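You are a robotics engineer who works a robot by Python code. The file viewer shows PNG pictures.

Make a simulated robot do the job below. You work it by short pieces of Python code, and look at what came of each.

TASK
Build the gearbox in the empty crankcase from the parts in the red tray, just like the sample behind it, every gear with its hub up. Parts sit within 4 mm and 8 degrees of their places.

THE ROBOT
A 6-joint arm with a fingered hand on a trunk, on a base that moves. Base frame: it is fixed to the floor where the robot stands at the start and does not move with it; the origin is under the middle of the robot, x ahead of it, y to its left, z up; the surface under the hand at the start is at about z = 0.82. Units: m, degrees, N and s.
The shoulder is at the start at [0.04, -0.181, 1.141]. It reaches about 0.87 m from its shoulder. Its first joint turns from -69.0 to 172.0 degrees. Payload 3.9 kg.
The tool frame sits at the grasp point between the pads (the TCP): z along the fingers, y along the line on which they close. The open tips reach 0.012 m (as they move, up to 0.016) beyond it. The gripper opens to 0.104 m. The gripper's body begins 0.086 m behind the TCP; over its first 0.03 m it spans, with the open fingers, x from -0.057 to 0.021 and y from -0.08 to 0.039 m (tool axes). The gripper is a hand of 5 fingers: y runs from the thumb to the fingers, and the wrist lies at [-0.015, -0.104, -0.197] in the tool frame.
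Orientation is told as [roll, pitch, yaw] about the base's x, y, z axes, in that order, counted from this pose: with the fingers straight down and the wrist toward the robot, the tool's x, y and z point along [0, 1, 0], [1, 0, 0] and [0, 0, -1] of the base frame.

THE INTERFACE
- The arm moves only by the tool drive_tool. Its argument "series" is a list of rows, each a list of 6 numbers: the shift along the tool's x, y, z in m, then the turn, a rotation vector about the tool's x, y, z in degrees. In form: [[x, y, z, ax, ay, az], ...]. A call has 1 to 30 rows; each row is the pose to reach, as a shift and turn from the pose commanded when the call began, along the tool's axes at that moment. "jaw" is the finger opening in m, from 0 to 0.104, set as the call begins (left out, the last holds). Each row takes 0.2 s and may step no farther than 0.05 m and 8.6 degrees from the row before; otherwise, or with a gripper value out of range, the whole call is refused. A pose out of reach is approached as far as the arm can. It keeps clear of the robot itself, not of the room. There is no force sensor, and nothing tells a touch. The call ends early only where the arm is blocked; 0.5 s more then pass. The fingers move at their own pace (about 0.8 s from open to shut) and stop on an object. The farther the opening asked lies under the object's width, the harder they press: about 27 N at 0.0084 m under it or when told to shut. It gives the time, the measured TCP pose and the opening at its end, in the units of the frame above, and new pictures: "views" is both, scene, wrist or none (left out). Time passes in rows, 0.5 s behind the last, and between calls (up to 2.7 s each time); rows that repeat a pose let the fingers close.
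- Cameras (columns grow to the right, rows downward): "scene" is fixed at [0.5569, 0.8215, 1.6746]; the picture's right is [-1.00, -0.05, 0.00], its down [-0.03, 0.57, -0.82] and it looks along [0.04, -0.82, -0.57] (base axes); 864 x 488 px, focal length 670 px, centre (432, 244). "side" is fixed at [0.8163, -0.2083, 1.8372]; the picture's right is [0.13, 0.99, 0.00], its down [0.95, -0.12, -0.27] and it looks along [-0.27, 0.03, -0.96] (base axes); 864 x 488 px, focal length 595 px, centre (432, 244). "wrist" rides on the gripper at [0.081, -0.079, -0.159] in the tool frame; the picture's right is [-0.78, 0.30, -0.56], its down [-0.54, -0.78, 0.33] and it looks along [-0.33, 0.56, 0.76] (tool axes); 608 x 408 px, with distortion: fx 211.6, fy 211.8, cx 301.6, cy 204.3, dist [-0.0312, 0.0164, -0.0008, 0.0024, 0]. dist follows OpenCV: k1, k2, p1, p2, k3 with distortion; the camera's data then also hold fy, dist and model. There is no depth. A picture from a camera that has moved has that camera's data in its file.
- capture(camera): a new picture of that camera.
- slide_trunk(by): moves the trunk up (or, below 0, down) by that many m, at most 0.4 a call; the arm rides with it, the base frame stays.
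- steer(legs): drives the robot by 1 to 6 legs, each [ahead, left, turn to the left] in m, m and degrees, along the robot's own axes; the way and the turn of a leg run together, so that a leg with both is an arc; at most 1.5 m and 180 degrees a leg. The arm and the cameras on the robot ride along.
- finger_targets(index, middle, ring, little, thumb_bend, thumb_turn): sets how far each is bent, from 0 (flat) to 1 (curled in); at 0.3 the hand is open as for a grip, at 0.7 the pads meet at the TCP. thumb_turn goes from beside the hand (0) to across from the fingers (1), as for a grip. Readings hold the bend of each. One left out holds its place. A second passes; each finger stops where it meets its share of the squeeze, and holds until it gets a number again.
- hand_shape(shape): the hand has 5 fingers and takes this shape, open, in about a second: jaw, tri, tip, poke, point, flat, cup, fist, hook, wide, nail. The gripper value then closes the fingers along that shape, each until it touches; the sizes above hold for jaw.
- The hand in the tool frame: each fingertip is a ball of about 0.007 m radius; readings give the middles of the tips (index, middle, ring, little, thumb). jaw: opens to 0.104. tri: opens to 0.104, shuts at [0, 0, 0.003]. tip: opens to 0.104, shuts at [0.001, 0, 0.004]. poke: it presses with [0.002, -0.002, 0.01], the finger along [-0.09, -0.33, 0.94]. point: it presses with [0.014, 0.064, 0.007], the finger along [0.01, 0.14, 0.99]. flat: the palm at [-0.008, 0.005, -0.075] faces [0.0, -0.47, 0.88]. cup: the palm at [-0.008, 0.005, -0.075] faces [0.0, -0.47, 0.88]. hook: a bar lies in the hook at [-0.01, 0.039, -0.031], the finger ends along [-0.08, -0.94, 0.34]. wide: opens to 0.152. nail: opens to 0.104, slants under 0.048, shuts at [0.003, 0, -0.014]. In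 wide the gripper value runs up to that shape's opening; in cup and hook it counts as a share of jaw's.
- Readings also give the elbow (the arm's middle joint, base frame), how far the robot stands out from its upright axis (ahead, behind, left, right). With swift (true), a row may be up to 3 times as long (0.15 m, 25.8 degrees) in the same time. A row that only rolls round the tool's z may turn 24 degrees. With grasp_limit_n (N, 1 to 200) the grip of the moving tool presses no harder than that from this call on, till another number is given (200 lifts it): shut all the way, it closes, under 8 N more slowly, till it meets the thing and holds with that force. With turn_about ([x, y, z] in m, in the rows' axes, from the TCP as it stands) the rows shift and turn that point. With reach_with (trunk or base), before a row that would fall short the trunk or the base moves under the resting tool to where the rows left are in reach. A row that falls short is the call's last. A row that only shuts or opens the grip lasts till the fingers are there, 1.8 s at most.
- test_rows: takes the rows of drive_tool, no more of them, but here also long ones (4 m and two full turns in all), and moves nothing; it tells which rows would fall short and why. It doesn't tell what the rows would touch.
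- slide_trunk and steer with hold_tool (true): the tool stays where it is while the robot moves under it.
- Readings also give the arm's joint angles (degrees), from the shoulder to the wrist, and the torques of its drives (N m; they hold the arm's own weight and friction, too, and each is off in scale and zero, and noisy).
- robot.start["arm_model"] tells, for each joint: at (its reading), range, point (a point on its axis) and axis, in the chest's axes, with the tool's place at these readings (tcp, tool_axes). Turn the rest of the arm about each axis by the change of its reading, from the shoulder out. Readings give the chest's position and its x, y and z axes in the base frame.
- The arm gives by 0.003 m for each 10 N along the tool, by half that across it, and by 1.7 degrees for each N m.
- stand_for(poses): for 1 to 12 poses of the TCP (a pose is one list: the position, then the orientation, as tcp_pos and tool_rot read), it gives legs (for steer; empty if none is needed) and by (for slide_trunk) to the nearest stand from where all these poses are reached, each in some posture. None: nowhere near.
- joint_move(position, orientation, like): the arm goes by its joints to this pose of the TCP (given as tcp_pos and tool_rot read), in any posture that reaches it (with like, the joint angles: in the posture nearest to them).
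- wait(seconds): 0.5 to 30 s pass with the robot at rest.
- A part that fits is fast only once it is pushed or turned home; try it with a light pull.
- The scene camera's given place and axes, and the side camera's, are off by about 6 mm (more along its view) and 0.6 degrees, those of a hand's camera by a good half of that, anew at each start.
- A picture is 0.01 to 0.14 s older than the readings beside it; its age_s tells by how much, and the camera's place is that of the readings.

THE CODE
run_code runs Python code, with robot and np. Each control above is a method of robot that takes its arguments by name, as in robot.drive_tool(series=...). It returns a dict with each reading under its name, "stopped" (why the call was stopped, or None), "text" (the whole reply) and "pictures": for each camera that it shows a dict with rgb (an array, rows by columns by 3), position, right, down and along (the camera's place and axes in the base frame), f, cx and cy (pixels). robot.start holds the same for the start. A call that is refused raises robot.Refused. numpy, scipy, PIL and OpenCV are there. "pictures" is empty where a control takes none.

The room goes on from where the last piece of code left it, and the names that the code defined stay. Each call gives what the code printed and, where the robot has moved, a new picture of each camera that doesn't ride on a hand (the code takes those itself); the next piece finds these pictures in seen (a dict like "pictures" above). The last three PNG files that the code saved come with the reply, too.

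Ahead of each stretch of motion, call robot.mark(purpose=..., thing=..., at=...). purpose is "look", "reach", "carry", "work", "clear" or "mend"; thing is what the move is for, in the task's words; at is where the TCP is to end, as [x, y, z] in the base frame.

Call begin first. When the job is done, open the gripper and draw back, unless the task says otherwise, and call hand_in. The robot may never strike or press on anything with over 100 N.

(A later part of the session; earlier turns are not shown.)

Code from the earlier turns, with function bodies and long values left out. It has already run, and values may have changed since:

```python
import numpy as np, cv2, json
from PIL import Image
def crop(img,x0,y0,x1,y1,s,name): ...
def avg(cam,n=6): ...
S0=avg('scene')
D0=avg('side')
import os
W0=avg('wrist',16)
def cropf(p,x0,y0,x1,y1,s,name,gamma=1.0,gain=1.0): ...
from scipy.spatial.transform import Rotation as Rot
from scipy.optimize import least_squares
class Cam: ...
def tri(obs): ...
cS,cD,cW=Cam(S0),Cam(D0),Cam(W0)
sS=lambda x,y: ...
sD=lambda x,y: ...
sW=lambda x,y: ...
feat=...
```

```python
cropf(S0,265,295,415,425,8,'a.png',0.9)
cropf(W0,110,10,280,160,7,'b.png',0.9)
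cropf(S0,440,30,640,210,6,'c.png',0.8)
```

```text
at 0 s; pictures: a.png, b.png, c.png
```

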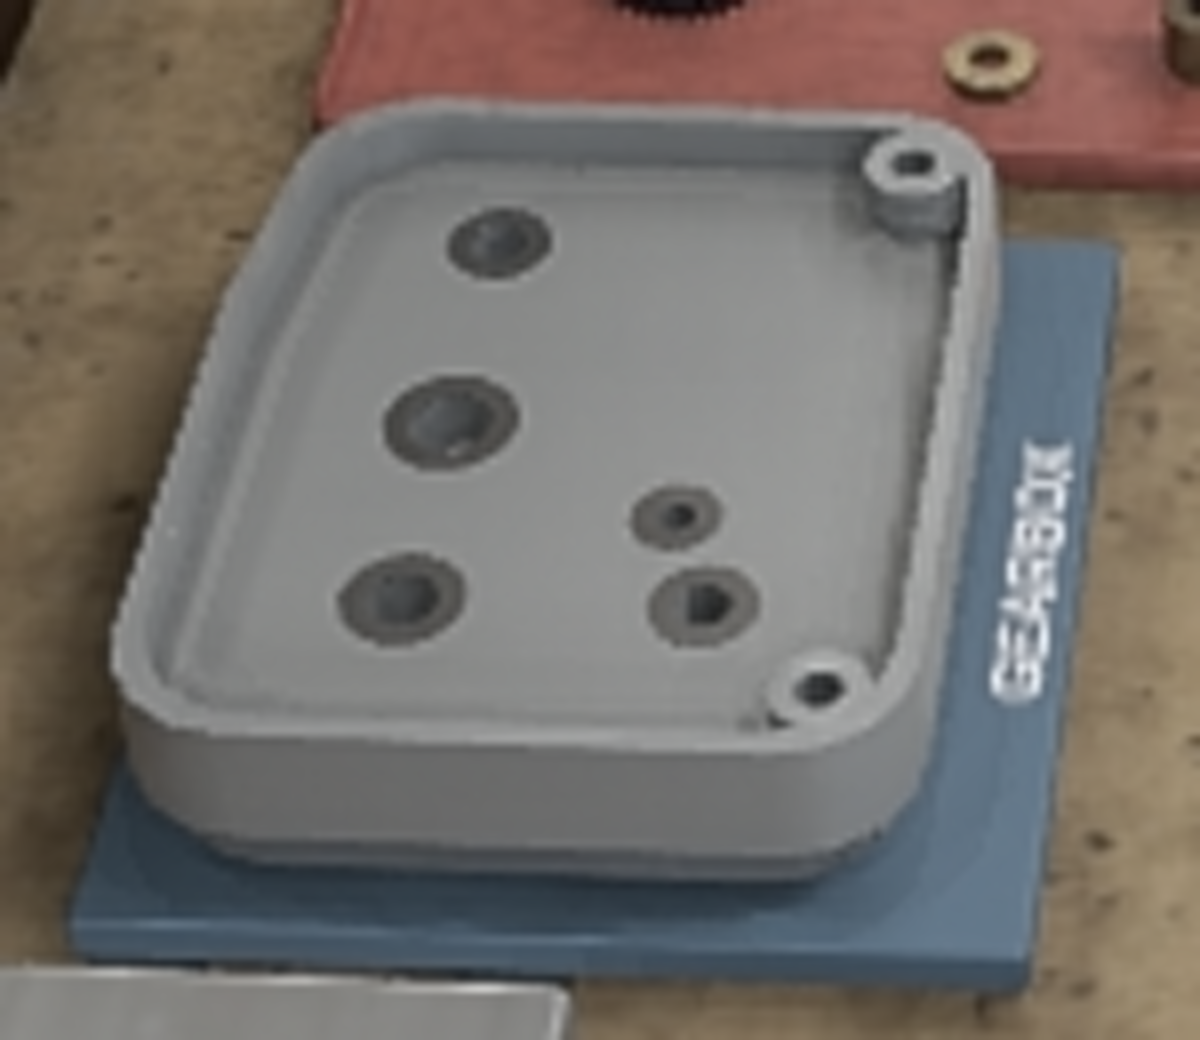

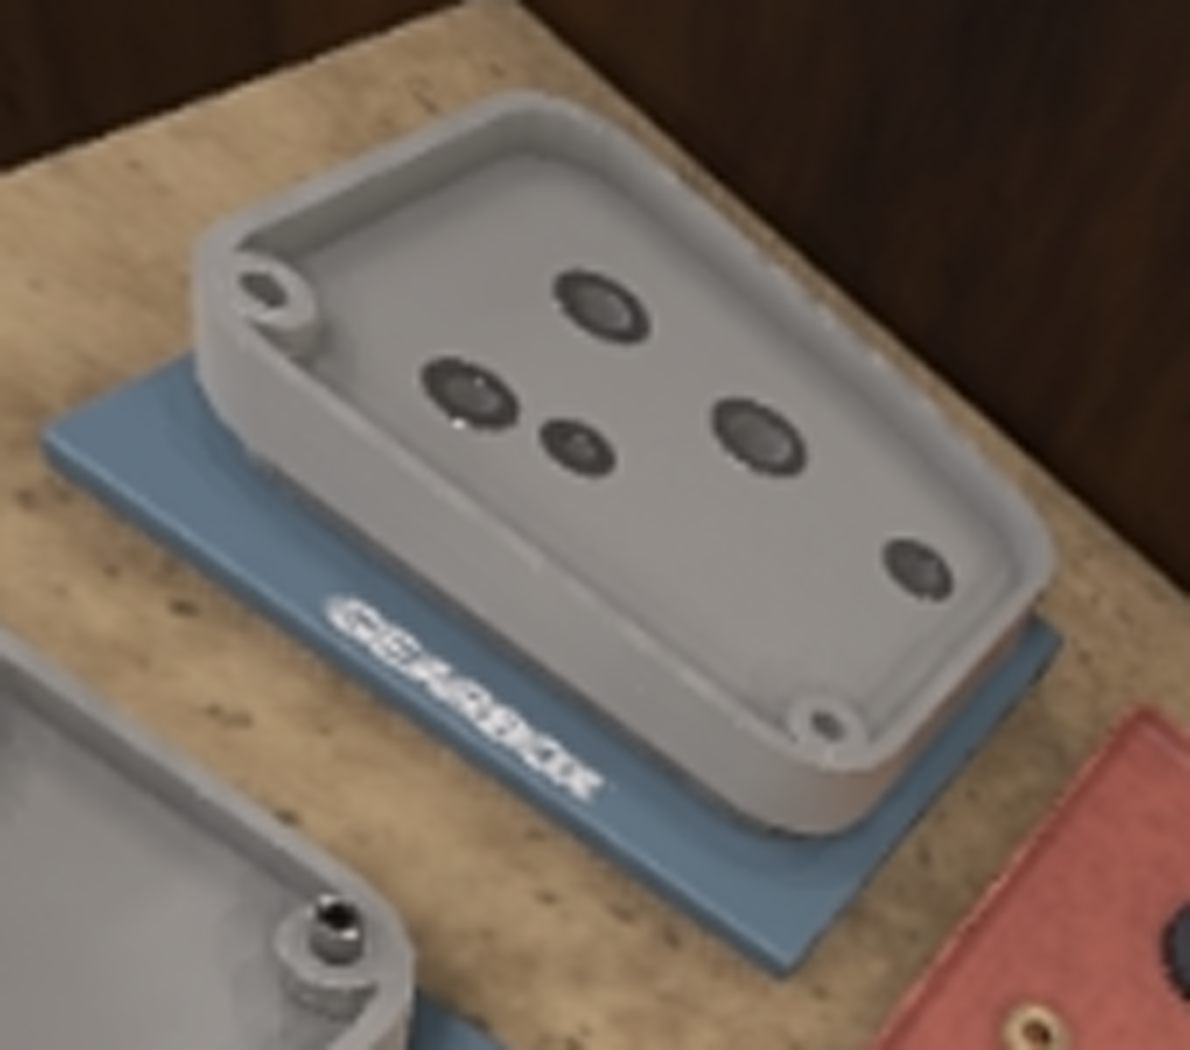

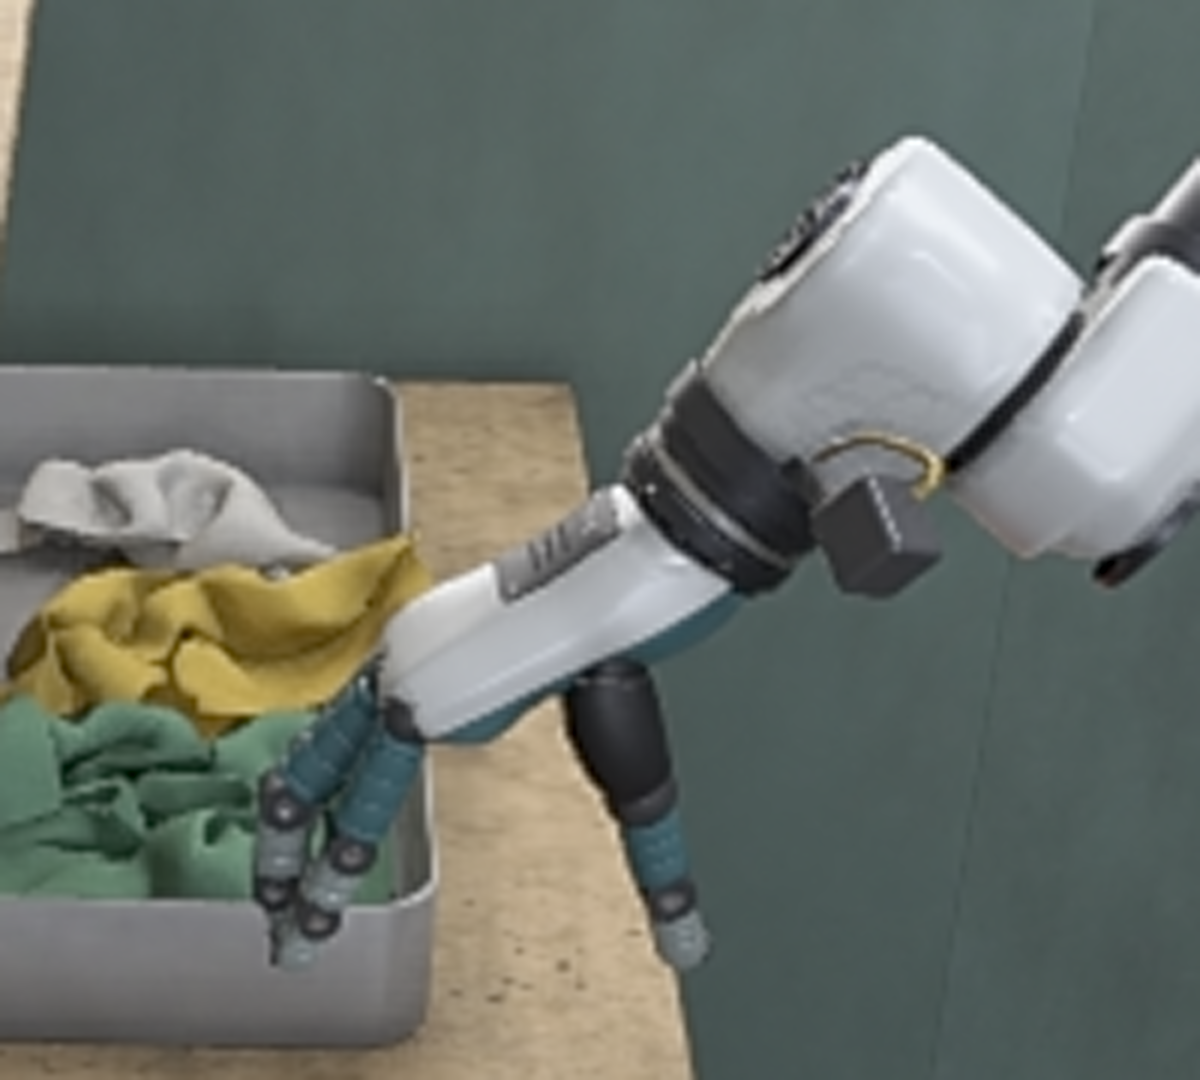

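```python
R0=np.array([[0,1,0],[1,0,0],[0,0,-1.]]).T
def rotm(rpy): return Rot.from_euler('xyz',rpy,degrees=True).as_matrix()@R0
def pose(r): return np.array(r['tcp_pos'],float),rotm(r['tool_rot'])
p0,Rt0=pose(robot.start)
print('cam in tool',Rt0.T@(cW.pos-p0),cW.R@Rt0)
pts={k:dict(S=a,D=b,W=c) for k,(a,b,c) in feat.items()}
eS=lambda x,y:(265+x/8,295+y/8); eD=lambda x,y:(450+x/6,285+y/6); eW=lambda x,y:(110+x/7,10+y/7)
pts.update({'h_kick':dict(S=eS(499,243),D=eD(307,624),W=eW(917,570)),
'h_out':dict(S=eS(451,423),D=eD(527,598),W=eW(759,437)),
'h_in':dict(S=eS(402,600),D=eD(728,573),W=eW(601,306)),
'h_rod':dict(S=eS(676,517),D=eD(593,380),W=eW(577,447)),
'h_drum':dict(S=eS(703,606),D=eD(681,333),W=eW(470,394)),
'h_dA':dict(S=eS(913,163),D=eD(202,270),W=eW(825,724)),
'h_dB':dict(S=eS(820,688),D=eD(805,200),W=eW(263,288))})
fS=lambda x,y:(420+x/7,300+y/7); fD=lambda x,y:(485+x/10,130+y/10); fW=lambda x,y:(x/6,60+y/6)
pts.update({'m_drum':dict(S=fS(800,208),D=fD(240,268),W=fW(228,692)),
'm_rod':dict(S=fS(693,208),D=fD(323,398),W=fW(312,545)),
'm_kick':dict(S=fS(317,414),D=fD(697,905),W=fW(470,185)),
'm_dA':dict(S=fS(270,201),D=fD(127,1074),W=fW(950,484)),
'm_dB':dict(S=fS(932,238),D=fD(18,171),W=fW(294,1008))})
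tips=np.array(robot.start['fingertips'])@Rt0.T+p0
for c in (cS,cD,cW): print(c.proj(tips))
base={'S':cS,'D':cD,'W':cW}
def pert(c,d):
    c=c.copy(); c.pos=c.pos+c.R.T@d[:3]; c.R=Rot.from_rotvec(d[3:]).as_matrix()@c.R; return c
names=list(pts); X0=np.array([tri([(base[k],uv) for k,uv in pts[n].items()])[0] for n in names])
anch=[('S',4,(440+685/6,30+943/6)),('S',0,(440+296/6,30+945/6)),('W',4,sW(548,985))]
def res(x):
    cams={k:pert(base[k],x[6*i:6*i+6]) for i,k in enumerate('SDW')}
    X=x[18:].reshape(-1,3); r=[]
    for n,Xi in zip(names,X):
        for k,uv in pts[n].items(): r+=list((cams[k].proj(Xi)-uv)/0.25)
    for k,i,uv in anch: r+=list((cams[k].proj(tips[i])-uv)/1.2)
    r+=list(x[0:6]/np.array([.004,.004,.008,.008,.008,.008]))+list(x[6:12]/np.array([.004,.004,.008,.008,.008,.008]))+list(x[12:18]/np.array([.002,.002,.004,.004,.004,.004]))
    g=lambda n:X[names.index(n)][2]
    for grp in (['h_kick','h_out','h_in','h_rod','h_drum'],['h_dA','h_dB'],['ringA','ringB'],['m_dA','m_dB'],['d2','d4','s1','s2','s3','s4']):
        z=np.array([g(n) for n in grp]); r+=list((z-z.mean())/0.0003)
    return np.array(r)
s=least_squares(res,np.r_[np.zeros(18),X0.ravel()],x_scale=1e-3)
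print(s.cost,len(s.fun)); print(s.x[:18].reshape(3,6))
X=dict(zip(names,s.x[18:].reshape(-1,3)))
C={k:pert(base[k],s.x[6*i:6*i+6]) for i,k in enumerate('SDW')}
for n in names: print(n,X[n],[np.round(C[k].proj(X[n])-uv,1) for k,uv in pts[n].items()])
for k,i,uv in anch: print(C[k].proj(tips[i])-uv)
print('shelf',tri([(C['S'],(433,121)),(C['D'],(291,249))]))
```

```text
cam in tool [ 0.0809 -0.0795 -0.1589] [[-0.7763  0.2957 -0.5567]
 [-0.5351 -0.7759  0.334 ]
 [-0.3332  0.5572  0.7606]]
[[492.2296 182.6539]
 [491.2461 178.0136]
 [491.3641 172.1318]
 [492.7893 159.1547]
 [556.6792 181.6495]]
[[378.0104 179.4542]
 [365.3682 181.9639]
 [353.0541 182.2404]
 [339.9481 176.8807]
 [364.737  104.6366]]
[[309.1957 192.098 ]
 [321.747  200.3762]
 [334.6202 207.9099]
 [356.7155 211.2195]
 [275.0132 310.0996]]
39.76087254516446 209
[[ 0.0003 -0.0007 -0.0076 -0.0088 -0.0011 -0.0097]
 [ 0.0019 -0.0011  0.0094 -0.0016 -0.0075  0.0019]
 [ 0.0024 -0.0008  0.0089  0.0025  0.0028  0.0024]]
in_top [ 0.3961 -0.203   0.9163] [array([ 0.3, -0.1]), array([-0. ,  0.2]), array([ 0. , -0.1])]
out_top [ 0.4558 -0.204   0.9162] [array([ 0.1, -0. ]), array([-0.3,  0.1]), array([-0.2, -0.2])]
rod_top [ 0.5155 -0.2052  0.9049] [array([0. , 0.1]), array([ 0.2, -0. ]), array([0.2, 0.1])]
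drum_top [ 0.5748 -0.2063  0.8997] [array([0.2, 0. ]), array([0.1, 0.1]), array([0.2, 0. ])]
kick_top [ 0.6343 -0.2075  0.8846] [array([0.1, 0.3]), array([-0. , -0.1]), array([ 0.3, -0.2])]
d2 [ 0.433  -0.2755  0.8408] [array([-0.3, -0.1]), array([ 0. , -0.2]), array([-0.1,  0. ])]
s4 [ 0.558  -0.2989  0.8409] [array([0.2, 0.1]), array([ 0.1, -0. ]), array([ 0.3, -0.1])]
s2 [ 0.628  -0.3363  0.8409] [array([0.2, 0.1]), array([0.1, 0.1]), array([0.2, 0.1])]
s3 [ 0.6982 -0.3176  0.8407] [array([-0.2, -0.4]), array([-0.1, -0.1]), array([-0.4, -0.2])]
gold [ 0.6322 -0.2698  0.8411] [array([-0.2, -0. ]), array([-0. , -0.1]), array([-0. ,  0.1])]
d4 [ 0.7712 -0.2438  0.841 ] [array([-0.1,  0.4]), array([-0.1, -0.1]), array([ 0.2, -0.1])]
bS [ 0.5115 -0.3564  0.8336] [array([0.1, 0. ]), array([-0.2, -0.1]), array([-0.1, -0.2])]
bL [ 0.7693 -0.312   0.8373] [array([-0.1, -0.2]), array([0.1, 0.1]), array([-0.1,  0.2])]
ringA [ 0.6885 -0.2536  0.831 ] [array([ 0.2, -0.2]), array([-0.1,  0.2]), array([-0.2, -0.2])]
ringB [ 0.6894 -0.1988  0.8311] [array([-0.,  0.]), array([-0.1,  0. ]), array([-0.1,  0. ])]
s1 [ 0.4526 -0.3507  0.841 ] [array([-0.,  0.]), array([0. , 0.3]), array([-0.2,  0.3])]
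h_kick [ 0.7895 -0.0859  0.8668] [array([-0. ,  0.1]), array([-0.1, -0. ]), array([ 0.1, -0.1])]
h_out [ 0.7903 -0.0273  0.8668] [array([-0.1, -0.1]), array([-0., -0.]), array([-0.1,  0. ])]
h_in [0.791  0.0265 0.8668] [array([ 0., -0.]), array([0. , 0.1]), array([-0.1,  0. ])]
h_rod [0.7368 0.0002 0.8668] [array([-0.,  0.]), array([-0.,  0.]), array([-0.1,  0. ])]
h_drum [0.7274 0.0261 0.8668] [array([-0. , -0.1]), array([ 0.1, -0. ]), array([0., 0.])]
h_dA [ 0.6959 -0.1003  0.8808] [array([-0.1,  0.1]), array([ 0.1, -0.2]), array([0.3, 0.1])]
h_dB [0.6978 0.0623 0.8808] [array([-0.2,  0. ]), array([ 0. , -0.2]), array([0.1, 0. ])]
m_drum [ 0.4247 -0.0204  0.9255] [array([ 0., -0.]), array([ 0.2, -0.1]), array([0.1, 0.1])]
m_rod [ 0.4511 -0.0123  0.9315] [array([-0. ,  0.2]), array([-0. , -0.3]), array([ 0.1, -0.1])]
m_kick [0.5392 0.0378 0.911 ] [array([ 0.3, -0.1]), array([0.1, 0.2]), array([0., 0.])]
m_dA [ 0.5508 -0.0563  0.8922] [array([ 0.1, -0. ]), array([-0.2,  0.4]), array([-0.3,  0.1])]
m_dB [ 0.3879 -0.0487  0.8919] [array([-0.4, -0.3]), array([0.1, 0.1]), array([-0.2,  0.2])]
[0.1469 0.0558]
[1.0126 1.331 ]
[ 1.0362 -0.5917]
shelf (array([ 0.6063, -0.3411,  1.1552]), [array([-0.6,  0.2]), array([-0.3, -1. ])])
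at 0 s; pictures: none, as the robot has not moved
```

```python
lib=r'''
import numpy as np, cv2
from PIL import Image
from scipy import ndimage as ndi
from scipy.optimize import least_squares
from scipy.spatial.transform import Rotation as Rot
def samp(img,uv,order=3):
    uv=np.asarray(uv); m=(uv-0.5).astype(np.float32); sh=m.shape[:-1]
    m2=m.reshape(-1,sh[-1],2) if m.ndim>2 else m[None]
    o=cv2.remap(img,m2[...,0].copy(),m2[...,1].copy(),cv2.INTER_CUBIC if order==3 else cv2.INTER_LINEAR,borderMode=cv2.BORDER_REPLICATE)
    return o.reshape(sh+(-1,))
def circ(c,r,a,ax=None):
    a=np.asarray(a,float); P=np.stack([np.cos(a),np.sin(a),0*a],-1)*r
    if ax is not None:
        ax=np.array(ax,float); ax/=np.linalg.norm(ax); k=np.cross([0,0,1.],ax); P=P@Rot.from_rotvec(k).as_matrix().T
    return np.asarray(c,float)+P
def find_edges(cam,uv,n,pol=0,win=1.5,thr=3,wt=None):
    """uv points, n unit normals; pol +1: brighter along n, -1 darker, 0 any (colour)"""
    t=np.arange(-win-1,win+1.001,0.125); S=samp(cam.img,uv[:,None,:]+t[None,:,None]*n[:,None,:])
    G=ndi.gaussian_filter1d(S,3.0,axis=1,order=1,mode='nearest')*8
    if wt is not None: g=G@np.array(wt,float)*(pol if pol else 1)
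    elif pol: g=G.mean(-1)*pol
    else: g=np.sqrt((G**2).mean(-1))
    out=[];ok=[];st=[]
    H,Wd=cam.img.shape[:2]
    for i in range(len(uv)):
        gi=g[i]; j=8+np.argmax(gi[8:-8]); good=8<j<len(t)-9 and gi[j]>thr and 2<uv[i,0]<Wd-2 and 2<uv[i,1]<H-2
        d=0
        if good:
            den=gi[j-1]-2*gi[j]+gi[j+1]; d=0.5*(gi[j-1]-gi[j+1])/den if den<0 else 0
        out.append(uv[i]+(t[j]+d*0.125)*n[i]); ok.append(good); st.append(gi[j])
    return np.array(out),np.array(ok),np.array(st)
def cedges(cam,c,r,pol=0,arc=None,N=40,win=1.5,thr=3,wt=None,ax=None):
    """arc: None, 'far', 'near' or (a0,a1) degrees measured from the direction toward the camera"""
    v=cam.pos-np.asarray(c); a0=np.arctan2(v[1],v[0])
    if arc is None: a=np.linspace(0,2*np.pi,N,endpoint=False)
    else:
        if arc=='far': arc=(85,275)
        if arc=='near': arc=(-85,85)
        a=a0+np.radians(np.linspace(arc[0],arc[1],max(5,int(N*(arc[1]-arc[0])/360))))
    uv=cam.proj(circ(c,r,a,ax)); tg=cam.proj(circ(c,r,a+1e-3,ax))-uv
    n=np.stack([tg[:,1],-tg[:,0]],-1); n/=np.linalg.norm(n,axis=1,keepdims=True)
    n*=np.sign(((uv-cam.proj(c))*n).sum(1))[:,None]
    e,ok,st=find_edges(cam,uv,n,pol,win,thr,wt)
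    return e[ok]
def cres(cam,e,c,r):
    if len(e)==0: return np.zeros(0)
    P=cam.onz(e,c[2]); d=P[:,:2]-c[:2]; a=np.arctan2(d[:,1],d[:,0])
    uv=cam.proj(circ(c,r,a)); tg=cam.proj(circ(c,r,a+1e-3))-uv
    n=np.stack([tg[:,1],-tg[:,0]],-1); n/=np.linalg.norm(n,axis=1,keepdims=True)
    return ((e-uv)*n).sum(1)
def cfit(cams,c,r,pol=0,arc=None,fixz=False,fixr=False,win=1.5,it=3,**kw):
    c=np.array(c,float)
    for k in range(it):
        E=[cedges(cm,c,r,pol,arc,win=win if k==0 else min(win,1.2),**kw) for cm in cams]
        def un(x): return np.array([x[0],x[1],c[2] if fixz else x[2]]),(r if fixr else x[3])
        def f(x):
            cc,rr=un(x); return np.concatenate([cres(cm,e,cc,rr) for cm,e in zip(cams,E)]+[(x-np.r_[c,r])*1.0])
        s=least_squares(f,np.r_[c,r],x_scale=1e-3,loss='soft_l1',f_scale=0.2); c,r=un(s.x)
    return c,r,[(len(e),round(float(np.median(np.abs(cres(cm,e,c,r)))),2) if len(e) else None) for cm,e in zip(cams,E)]
def view(cam,c,half,size=400,curves=(),gamma=0.8,pts=(),gain=1.0):
    """enlarged crop round the 3D point c, half = half width in m; curves: lists of 3D points"""
    c=np.asarray(c,float); uv=cam.proj(c); h=half*cam.f/((c-cam.pos)@cam.R[2])
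    s=size/(2*h); g=(np.arange(size)+0.5)/s-h; U,V=np.meshgrid(g+uv[0],g+uv[1])
    a=samp(cam.img,np.stack([U,V],-1)); a=np.clip(gain*255*(np.clip(a,0,255)/255)**gamma,0,255).astype(np.uint8).copy()
    cols=[(0,255,0),(255,0,255),(0,255,255),(255,255,0),(255,60,60),(80,80,255)]
    for i,cv in enumerate(curves):
        q=(cam.proj(np.asarray(cv))-uv+h)*s-0.5
        for p in q:
            if np.all(np.abs(p)<5000): cv2.circle(a,tuple(int(round(v*8)) for v in p),7,cols[i%6],-1,cv2.LINE_AA,3)
    for p in pts:
        q=(np.asarray(p)-uv+h)*s-0.5; cv2.circle(a,tuple(int(round(v*8)) for v in q),12,(255,0,0),-1,cv2.LINE_AA,3)
    return a
def ring(c,r,N=36,ax=None): return circ(c,r,np.linspace(0,2*np.pi,N,endpoint=False),ax)
def ortho(cam,c,half,size=400,gamma=0.8,curves=(),gain=1.0):
    """the plane z=c[2] seen from above: up = +x, left = +y"""
    g=((np.arange(size)+0.5)/size*2-1)*half; Y,Xx=np.meshgrid(c[1]-g,c[0]-g)
    a=samp(cam.img,cam.proj(np.stack([Xx,Y,0*Y+c[2]],-1))); a=np.clip(gain*255*(np.clip(a,0,255)/255)**gamma,0,255).astype(np.uint8).copy()
    cols=[(0,255,0),(255,0,255),(0,255,255),(255,255,0),(255,60,60),(80,80,255)]
    for i,cv in enumerate(curves):
        for p in cam.onz(cam.proj(np.asarray(cv)),c[2]):
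            q=np.array([(c[1]-p[1]+half),(c[0]-p[0]+half)])/(2*half)*size-0.5
            cv2.circle(a,tuple(int(round(v*8)) for v in q),7,cols[i%6],-1,cv2.LINE_AA,3)
    return a
def sheet(ims,name,nc=3):
    ims=list(ims)
    while len(ims)%nc: ims.append(0*ims[0])
    Image.fromarray(np.vstack([np.hstack(ims[i:i+nc]) for i in range(0,len(ims),nc)])).save(name)
'''
open('lib.py','w').write(lib); exec(lib)
cams=[C['S'],C['D'],C['W']]
for n,r in dict(h_kick=.012,h_out=.015,h_in=.0135,h_rod=.010,h_drum=.012).items():
    print(n,'ring',cfit(cams,X[n],r,+1))
for n,r in dict(h_kick=.006,h_out=.009,h_in=.007,h_rod=.004,h_drum=.006,h_dA=.0045,h_dB=.0045).items():
    print(n,'hole',cfit([C['D']],X[n],r,+1,fixz=True))
for n,r in dict(in_top=.0065,out_top=.008,rod_top=.0035,drum_top=.015,kick_top=.005).items():
    print(n,[cfit([c],X[n],r,0,fixz=True) for c in cams[1:]])
for n,r in dict(d2=.008,d4=.008,s1=.0065,s2=.0065,s3=.0065,s4=.0065,gold=.005,bS=.0065,bL=.008,ringA=.005,ringB=.005).items():
    print(n,'bore',cfit([C['D']],X[n],r,+1,fixz=True),cfit([C['W']],X[n],r,+1,fixz=True)[1])
```

```text
h_kick ring (array([ 0.7896, -0.0859,  0.8668]), np.float64(0.011902680249422535), [(40, 0.1), (40, 0.11), (40, 0.11)])
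h_out ring (array([ 0.7905, -0.0273,  0.8668]), np.float64(0.014812947660035485), [(40, 0.09), (40, 0.14), (40, 0.1)])
h_in ring (array([0.7912, 0.0263, 0.8667]), np.float64(0.01338003323891278), [(40, 0.16), (40, 0.12), (40, 0.11)])
h_rod ring (array([0.7371, 0.0002, 0.8666]), np.float64(0.009922169573670708), [(40, 0.13), (40, 0.12), (40, 0.13)])
h_drum ring (array([0.7276, 0.0262, 0.8666]), np.float64(0.01192228676361792), [(40, 0.12), (40, 0.12), (40, 0.15)])
h_kick hole (array([ 0.7897, -0.0857,  0.8668]), np.float64(0.005927820527480224), [(40, 0.09)])
h_out hole (array([ 0.7905, -0.0272,  0.8668]), np.float64(0.008936186926527355), [(40, 0.1)])
h_in hole (array([0.7913, 0.0266, 0.8668]), np.float64(0.0074756729442947475), [(39, 0.1)])
h_rod hole (array([0.7371, 0.0006, 0.8668]), np.float64(0.0038112682768254046), [(40, 0.06)])
h_drum hole (array([0.7276, 0.0264, 0.8668]), np.float64(0.005945333963046752), [(40, 0.08)])
h_dA hole (array([ 0.6962, -0.1003,  0.8808]), np.float64(0.005013650188313976), [(40, 0.05)])
h_dB hole (array([0.6983, 0.0625, 0.8808]), np.float64(0.00509403140288142), [(40, 0.07)])
in_top [(array([ 0.3963, -0.2029,  0.9163]), np.float64(0.006464900838338398), [(40, 0.17)]), (array([ 0.3961, -0.2034,  0.9163]), np.float64(0.006538941900501869), [(40, 0.19)])]
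out_top [(array([ 0.4556, -0.204 ,  0.9162]), np.float64(0.007251767011532315), [(40, 0.13)]), (array([ 0.4563, -0.2046,  0.9162]), np.float64(0.008728952652514442), [(38, 0.14)])]
rod_top [(array([ 0.5151, -0.2052,  0.9049]), np.float64(0.0032069635809531963), [(40, 0.09)]), (array([ 0.5158, -0.2055,  0.9049]), np.float64(0.003617123023229898), [(40, 0.12)])]
drum_top [(array([ 0.575 , -0.2065,  0.8997]), np.float64(0.014753558207346239), [(40, 0.11)]), (array([ 0.5751, -0.2065,  0.8997]), np.float64(0.015817827655543012), [(38, 0.13)])]
kick_top [(array([ 0.6346, -0.207 ,  0.8846]), np.float64(0.004878699060111548), [(37, 0.31)]), (array([ 0.6353, -0.2076,  0.8846]), np.float64(0.005744203657482526), [(39, 0.22)])]
d2 bore (array([ 0.4333, -0.2757,  0.8408]), np.float64(0.009099109140367902), [(40, 0.08)]) 0.009302216031584716
d4 bore (array([ 0.7716, -0.2438,  0.841 ]), np.float64(0.009303525080010127), [(40, 0.12)]) 0.008566224980357097
s1 bore (array([ 0.4524, -0.3513,  0.841 ]), np.float64(0.0074848905368650725), [(40, 0.08)]) 0.007744336245793861
s2 bore (array([ 0.6282, -0.3365,  0.8409]), np.float64(0.007466218368141123), [(40, 0.09)]) 0.007569497847337434
s3 bore (array([ 0.6984, -0.3174,  0.8407]), np.float64(0.007472277280578993), [(40, 0.08)]) 0.007274484313163372
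s4 bore (array([ 0.5583, -0.2988,  0.8409]), np.float64(0.007539535985459777), [(40, 0.09)]) 0.007458063597733233
gold bore (array([ 0.6324, -0.2697,  0.8411]), np.float64(0.006028310737958442), [(40, 0.13)]) 0.005286319867203404
bS bore (array([ 0.5117, -0.3557,  0.8336]), np.float64(0.007396572845824549), [(40, 0.07)]) 0.006961767259438413
bL bore (array([ 0.7699, -0.3121,  0.8373]), np.float64(0.009125547644477887), [(40, 0.08)]) 0.008058947770105875
ringA bore (array([ 0.6887, -0.2535,  0.831 ]), np.float64(0.0054813288416916605), [(40, 0.11)]) 0.005059783362628443
ringB bore (array([ 0.6897, -0.1989,  0.8311]), np.float64(0.00528246146805273), [(40, 0.1)]) 0.005034092275787585
at 0 s; pictures: none, as the robot has not moved
```

```python
X['d1']=C['S'].onz(np.array(sS(631,120)),0.841); X['d3']=C['S'].onz(np.array(sS(1021,124)),0.841)
print(X['d1'],X['d3'])
def radial(cam,c,z,rs,arc='far'):
    v=cam.pos-c; a0=np.arctan2(v[1],v[0]); a=a0+np.radians(np.linspace(100,260,200)) if arc=='far' else np.linspace(0,2*np.pi,300)
    return np.array([samp(cam.img,cam.proj(circ([c[0],c[1],z],r,a))).mean(0) for r in rs])
for n in ['d2','d4','s1','s2','s3','s4','gold','bS','bL']:
    rs=np.arange(0.009,0.042,0.00025); pr=radial(C['D'],X[n],0.833,rs,'all')
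    red=pr[:,0]-pr[:,1] if n!='gold' else -(pr[:,1]-pr[:,2])
    g=np.gradient(ndi.gaussian_filter1d(red,2)); 
    lo=red[np.argmin(red)]; hi=red[-8:].mean() if n!='d2' else red[-2:].mean()
    i=np.argmax(g[10:])+10
    print(n,'R half',rs[i])
ims=[]
for n,R in [('d2',.032),('d4',.025),('s3',.024),('s1',.016),('bL',.019),('gold',.021)]:
    c=X[n]; cv=[ring(c,.012),ring([c[0],c[1],0.833],R,48),ring([c[0],c[1],0.825],R,48)]
    ims.append(view(C['S'],c-[0,0,.008],0.04,400,cv,0.6))
sheet(ims,'a.png')
ims=[]
for n,R in [('d2',.032),('d4',.025),('s3',.024),('s1',.016),('bL',.019),('gold',.021)]:
    c=X[n]; cv=[ring(c,.012),ring([c[0],c[1],0.833],R,48)]
    ims.append(view(C['D'],c-[0,0,.008],0.04,400,cv,0.7))
sheet(ims,'b.png')
```

```text
[ 0.6731 -0.4245  0.841 ] [ 0.5268 -0.426   0.841 ]
d2 R half 0.035250000000000024
d4 R half 0.025750000000000016
s1 R half 0.01725000000000001
s2 R half 0.02075000000000001
s3 R half 0.024750000000000015
s4 R half 0.02875000000000002
gold R half 0.02050000000000001
bS R half 0.016500000000000008
bL R half 0.012250000000000002
at 0 s; pictures: a.png, b.png
```

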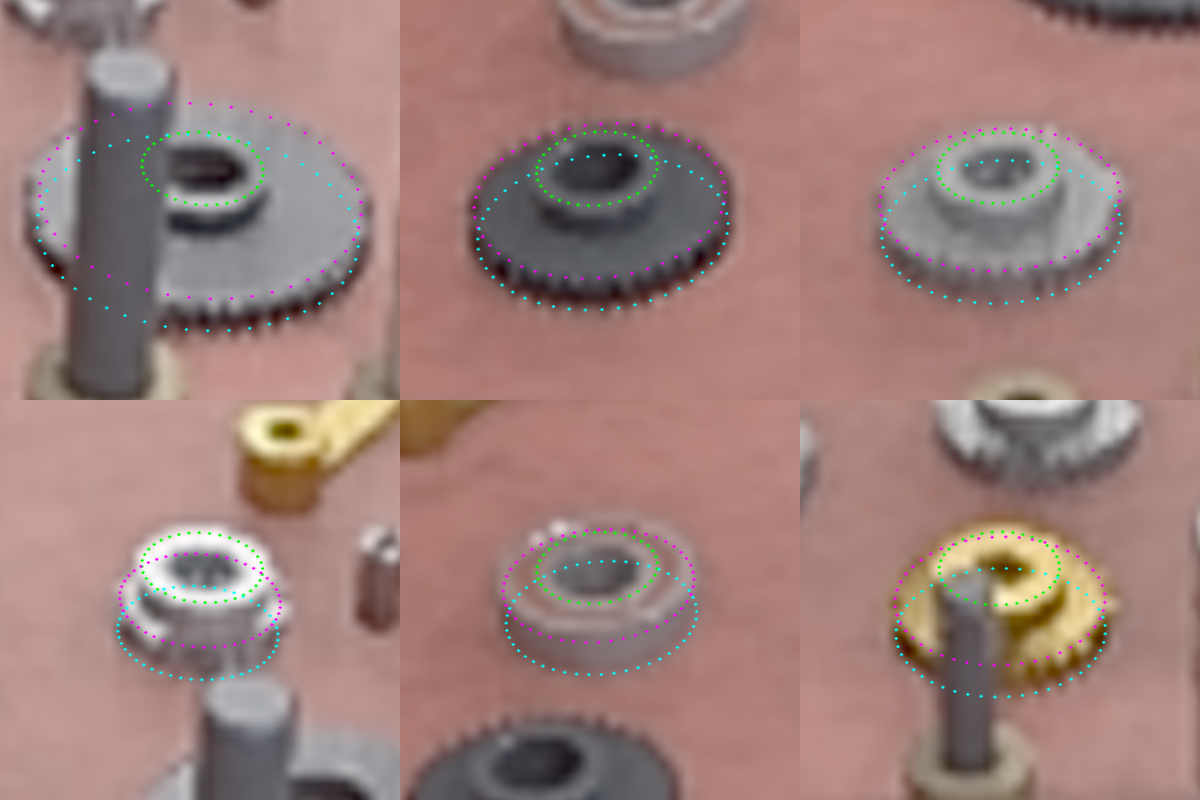

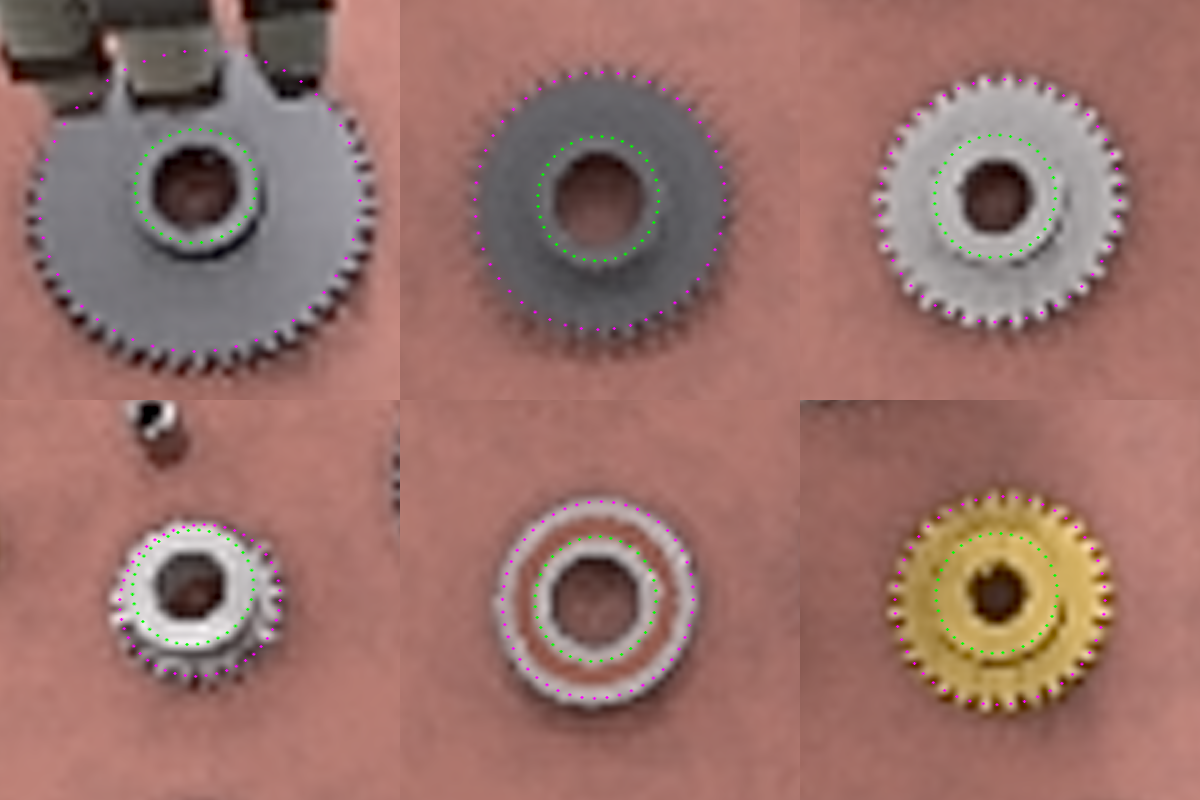

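```python
A=np.array([X[n][:2] for n in ['h_dA','h_dB','h_drum','h_rod','h_kick']]); B=np.array([X[n][:2] for n in ['m_dA','m_dB','m_drum','m_rod','m_kick']])
def rigid2(A,B):
    a,b=A.mean(0),B.mean(0); H=(A-a).T@(B-b); th=np.arctan2(H[0,1]-H[1,0],H[0,0]+H[1,1]); R=np.array([[np.cos(th),-np.sin(th)],[np.sin(th),np.cos(th)]])
    return R,b-R@a,np.degrees(th)
Rm,tm,th=rigid2(A,B); print(th,(A@Rm.T+tm-B)*1000)
M={n:Rm@X[n][:2]+tm for n in ['h_out','h_in','h_rod','h_drum','h_kick']}; print(M)
def zof(cam,uv,xy):
    zs=np.arange(0.85,0.97,0.0001); q=cam.proj(np.c_[np.tile(xy,(len(zs),1)),zs]); d=np.linalg.norm(q-uv,axis=1); i=d.argmin(); return round(zs[i],4),round(d[i],2)
print('out top',zof(C['D'],fD(688,497),M['h_out']),'bL top',zof(C['D'],fD(686,503),M['h_out']),'in top',zof(C['D'],fD(640,193),M['h_in']),'bS top',zof(C['D'],fD(637,200),M['h_in']),'s4 face',zof(C['D'],fD(620,248),M['h_in']))
print('fork boss top',zof(C['D'],fD(309,418),M['h_rod']),zof(C['W'],fW(328,575),M['h_rod']))
print('gold hub',zof(C['D'],fD(661,958),M['h_kick']),zof(C['W'],fW(508,280),M['h_kick']),'gold face',zof(C['D'],fD(652,980),M['h_kick']),zof(C['W'],fW(515,312),M['h_kick']))
zf=0.8668; H=0.015
cv=[ring([*M['h_out'],zf+0.007+H*i],r,60) for i,r in enumerate([.0395,.0355,.0315,.0275])]+[ring([*M['h_out'],zf+4*H+.011],.02,40),ring([*M['h_in'],zf+0.007+3*H],.0295,60),ring([*M['h_kick'],zf+0.007],.022,40)]
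sheet([view(C['D'],[0.47,0.02,0.9],0.085,800,cv,0.6),view(C['W'],[0.475,0.0,0.9],0.16,800,cv,0.6)],'a.png',2)
```

```text
88.06221451598034 [[-0.4777  0.0155]
 [ 0.0724 -0.1487]
 [ 0.3788 -0.1022]
 [ 0.1378  0.28  ]
 [-0.1113 -0.0445]]
{'h_out': array([0.4806, 0.0406]), 'h_in': array([0.4269, 0.043 ]), 'h_rod': array([ 0.4513, -0.012 ]), 'h_drum': array([ 0.4251, -0.0205]), 'h_kick': array([0.5391, 0.0378])}
out top (np.float64(0.9428), np.float64(0.12)) bL top (np.float64(0.9405), np.float64(0.01)) in top (np.float64(0.9415), np.float64(0.17)) bS top (np.float64(0.9389), np.float64(0.15)) s4 face (np.float64(0.921), np.float64(0.31))
fork boss top (np.float64(0.9211), np.float64(0.66)) (np.float64(0.9217), np.float64(0.93))
gold hub (np.float64(0.8828), np.float64(0.27)) (np.float64(0.882), np.float64(0.36)) gold face (np.float64(0.872), np.float64(0.19)) (np.float64(0.8716), np.float64(0.4))
at 0 s; pictures: a.png
```

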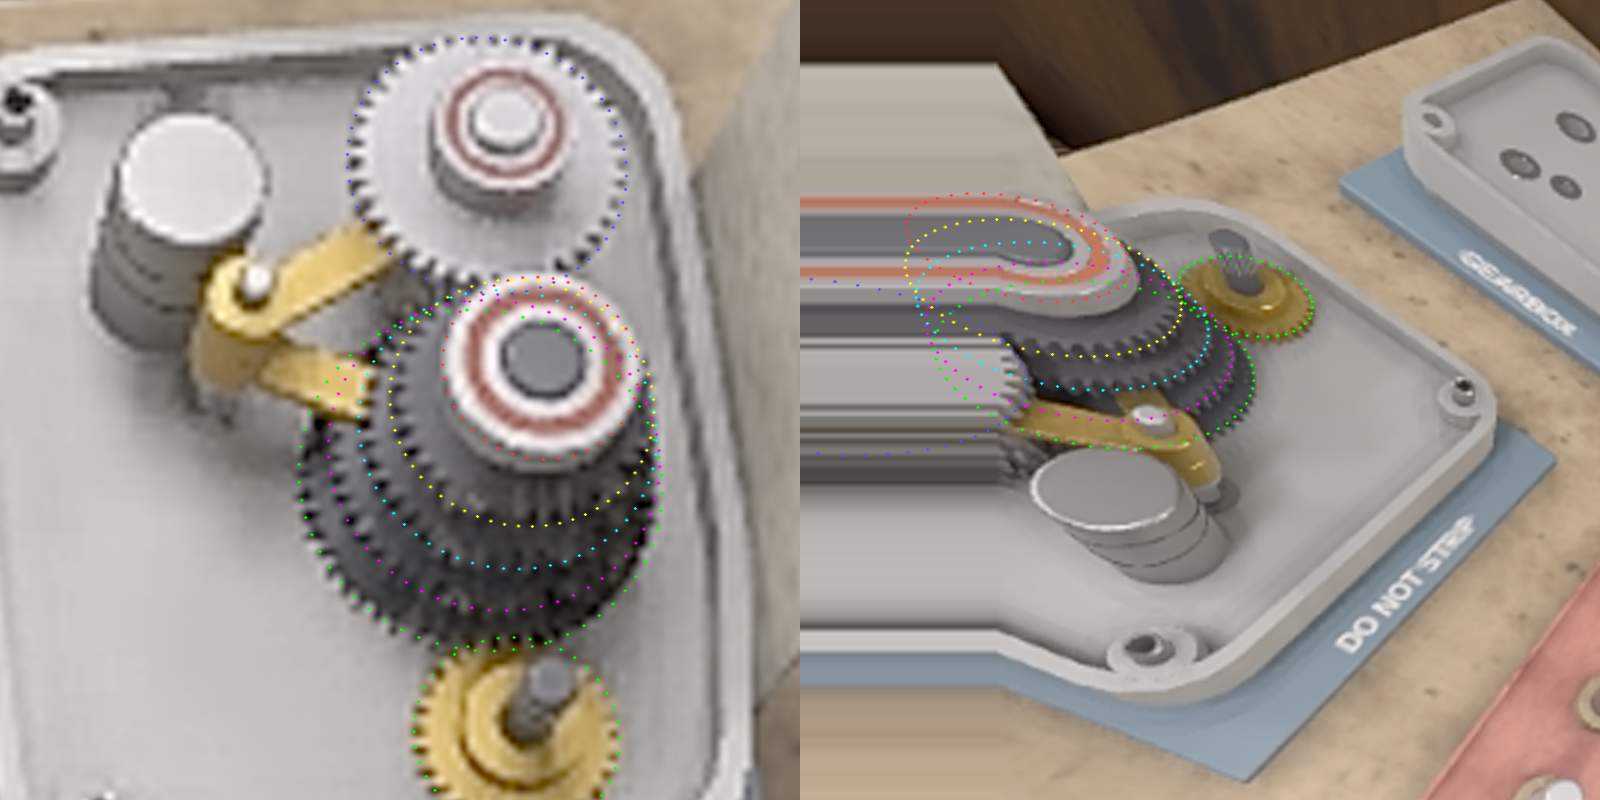

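```python
print(tri([(C['S'],sS(152,338)),(C['D'],sD(577,1162)),(C['W'],sW(728,96))]),tri([(C['S'],sS(1330,233)),(C['D'],sD(298,214))]))
print(tri([(C['S'],sS(228,191)),(C['D'],sD(333,1164))]),tri([(C['S'],sS(1274,167)),(C['D'],sD(201,263))]))
tests={'in':[0.396,-0.203,0.91,0,0,0],'out':[0.456,-0.204,0.91,0,0,0],'hin':[0.791,0.0265,0.885,0,0,0],'hin_hi':[0.791,0.0265,1.0,0,0,0],'dowel':[0.83,-0.27,0.84,0,0,0],'fork2':[0.8,-0.39,0.845,0,0,-50],'forkB':[0.737,0,0.95,0,0,80],'d1':[0.673,-0.4245,0.845,0,0,0],'s1':[0.4526,-0.35,0.845,0,0,0]}
for k,v in tests.items():
    print(k,robot.stand_for(poses=[v])['text'])
print(robot.stand_for(poses=list(tests.values())))
print(robot.stand_for(poses=[tests[k] for k in ['hin','hin_hi','dowel','d1']]))
```

```text
(array([ 0.8283, -0.277 ,  0.8462]), [array([-0.1, -0.1]), array([-0.6,  0. ]), array([-0.3, -0.2])]) (array([ 0.4164, -0.3558,  0.8432]), [array([ 0.1, -0.1]), array([0.1, 0.2])])
(array([ 0.8169, -0.372 ,  0.8421]), [array([ 0., -0.]), array([0., 0.])]) (array([ 0.4335, -0.3999,  0.8415]), [array([ 0.2, -0.1]), array([0.1, 0.3])])
in legs: []
by: 0.0
out legs: []
by: 0.0
hin legs: [[0.0, 0.0, 30.0]]
by: -0.2
hin_hi legs: [[0.0, 0.0, 60.0]]
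by: -0.1
dowel legs: [[0.0, -0.15, 0.0], [0.0, 0.0, 30.0]]
by: -0.2
fork2 legs: [[0.0, -0.15, 0.0], [0.0, 0.0, 30.0]]
by: -0.2
forkB legs: [[0.0, -0.075, 0.0], [0.0, 0.0, 60.0]]
by: 0.0
d1 legs: [[0.0, -0.075, 0.0]]
by: -0.2
s1 legs: []
by: 0.0
{'stopped': None, 'text': 'legs: None\nby: None', 'legs': None, 'by': None, 'pictures': {}}
{'stopped': None, 'text': 'legs: None\nby: None', 'legs': None, 'by': None, 'pictures': {}}
at 0 s; pictures: scene, side
```

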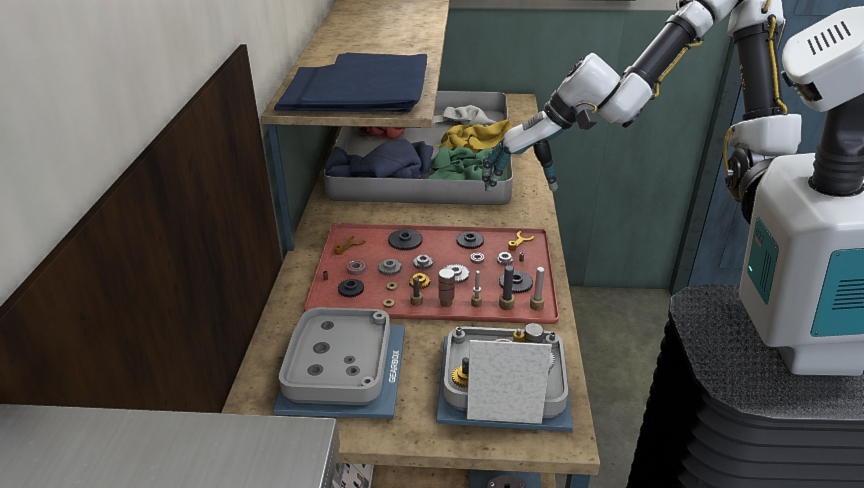

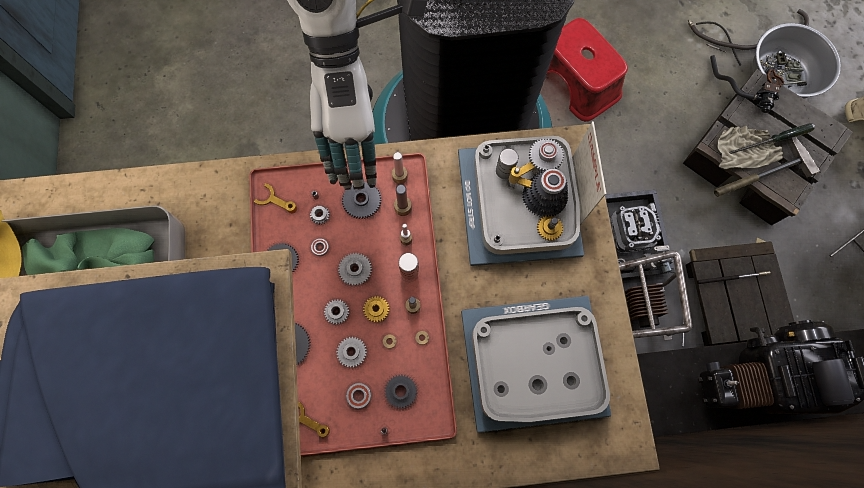

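```python
cropf(S0,520,200,864,488,3,'a.png',0.5)
cropf(D0,330,0,640,180,4,'b.png',0.5)
cropf(W0,0,250,400,408,3,'c.png',0.5)
print('table front',C['D'].onz(np.array([[100,170.],[370,144],[590,124]]),0.822),C['S'].onz(np.array([[598,464.],[566,274],[535,95]]),0.822))
```

```text
table front [[ 0.3135 -0.7417  0.822 ]
 [ 0.323  -0.2504  0.822 ]
 [ 0.3334  0.162   0.822 ]] [[ 0.3358  0.1659  0.822 ]
 [ 0.3248 -0.3146  0.822 ]
 [ 0.3051 -1.3015  0.822 ]]
at 0 s; pictures: a.png, b.png, c.png
```

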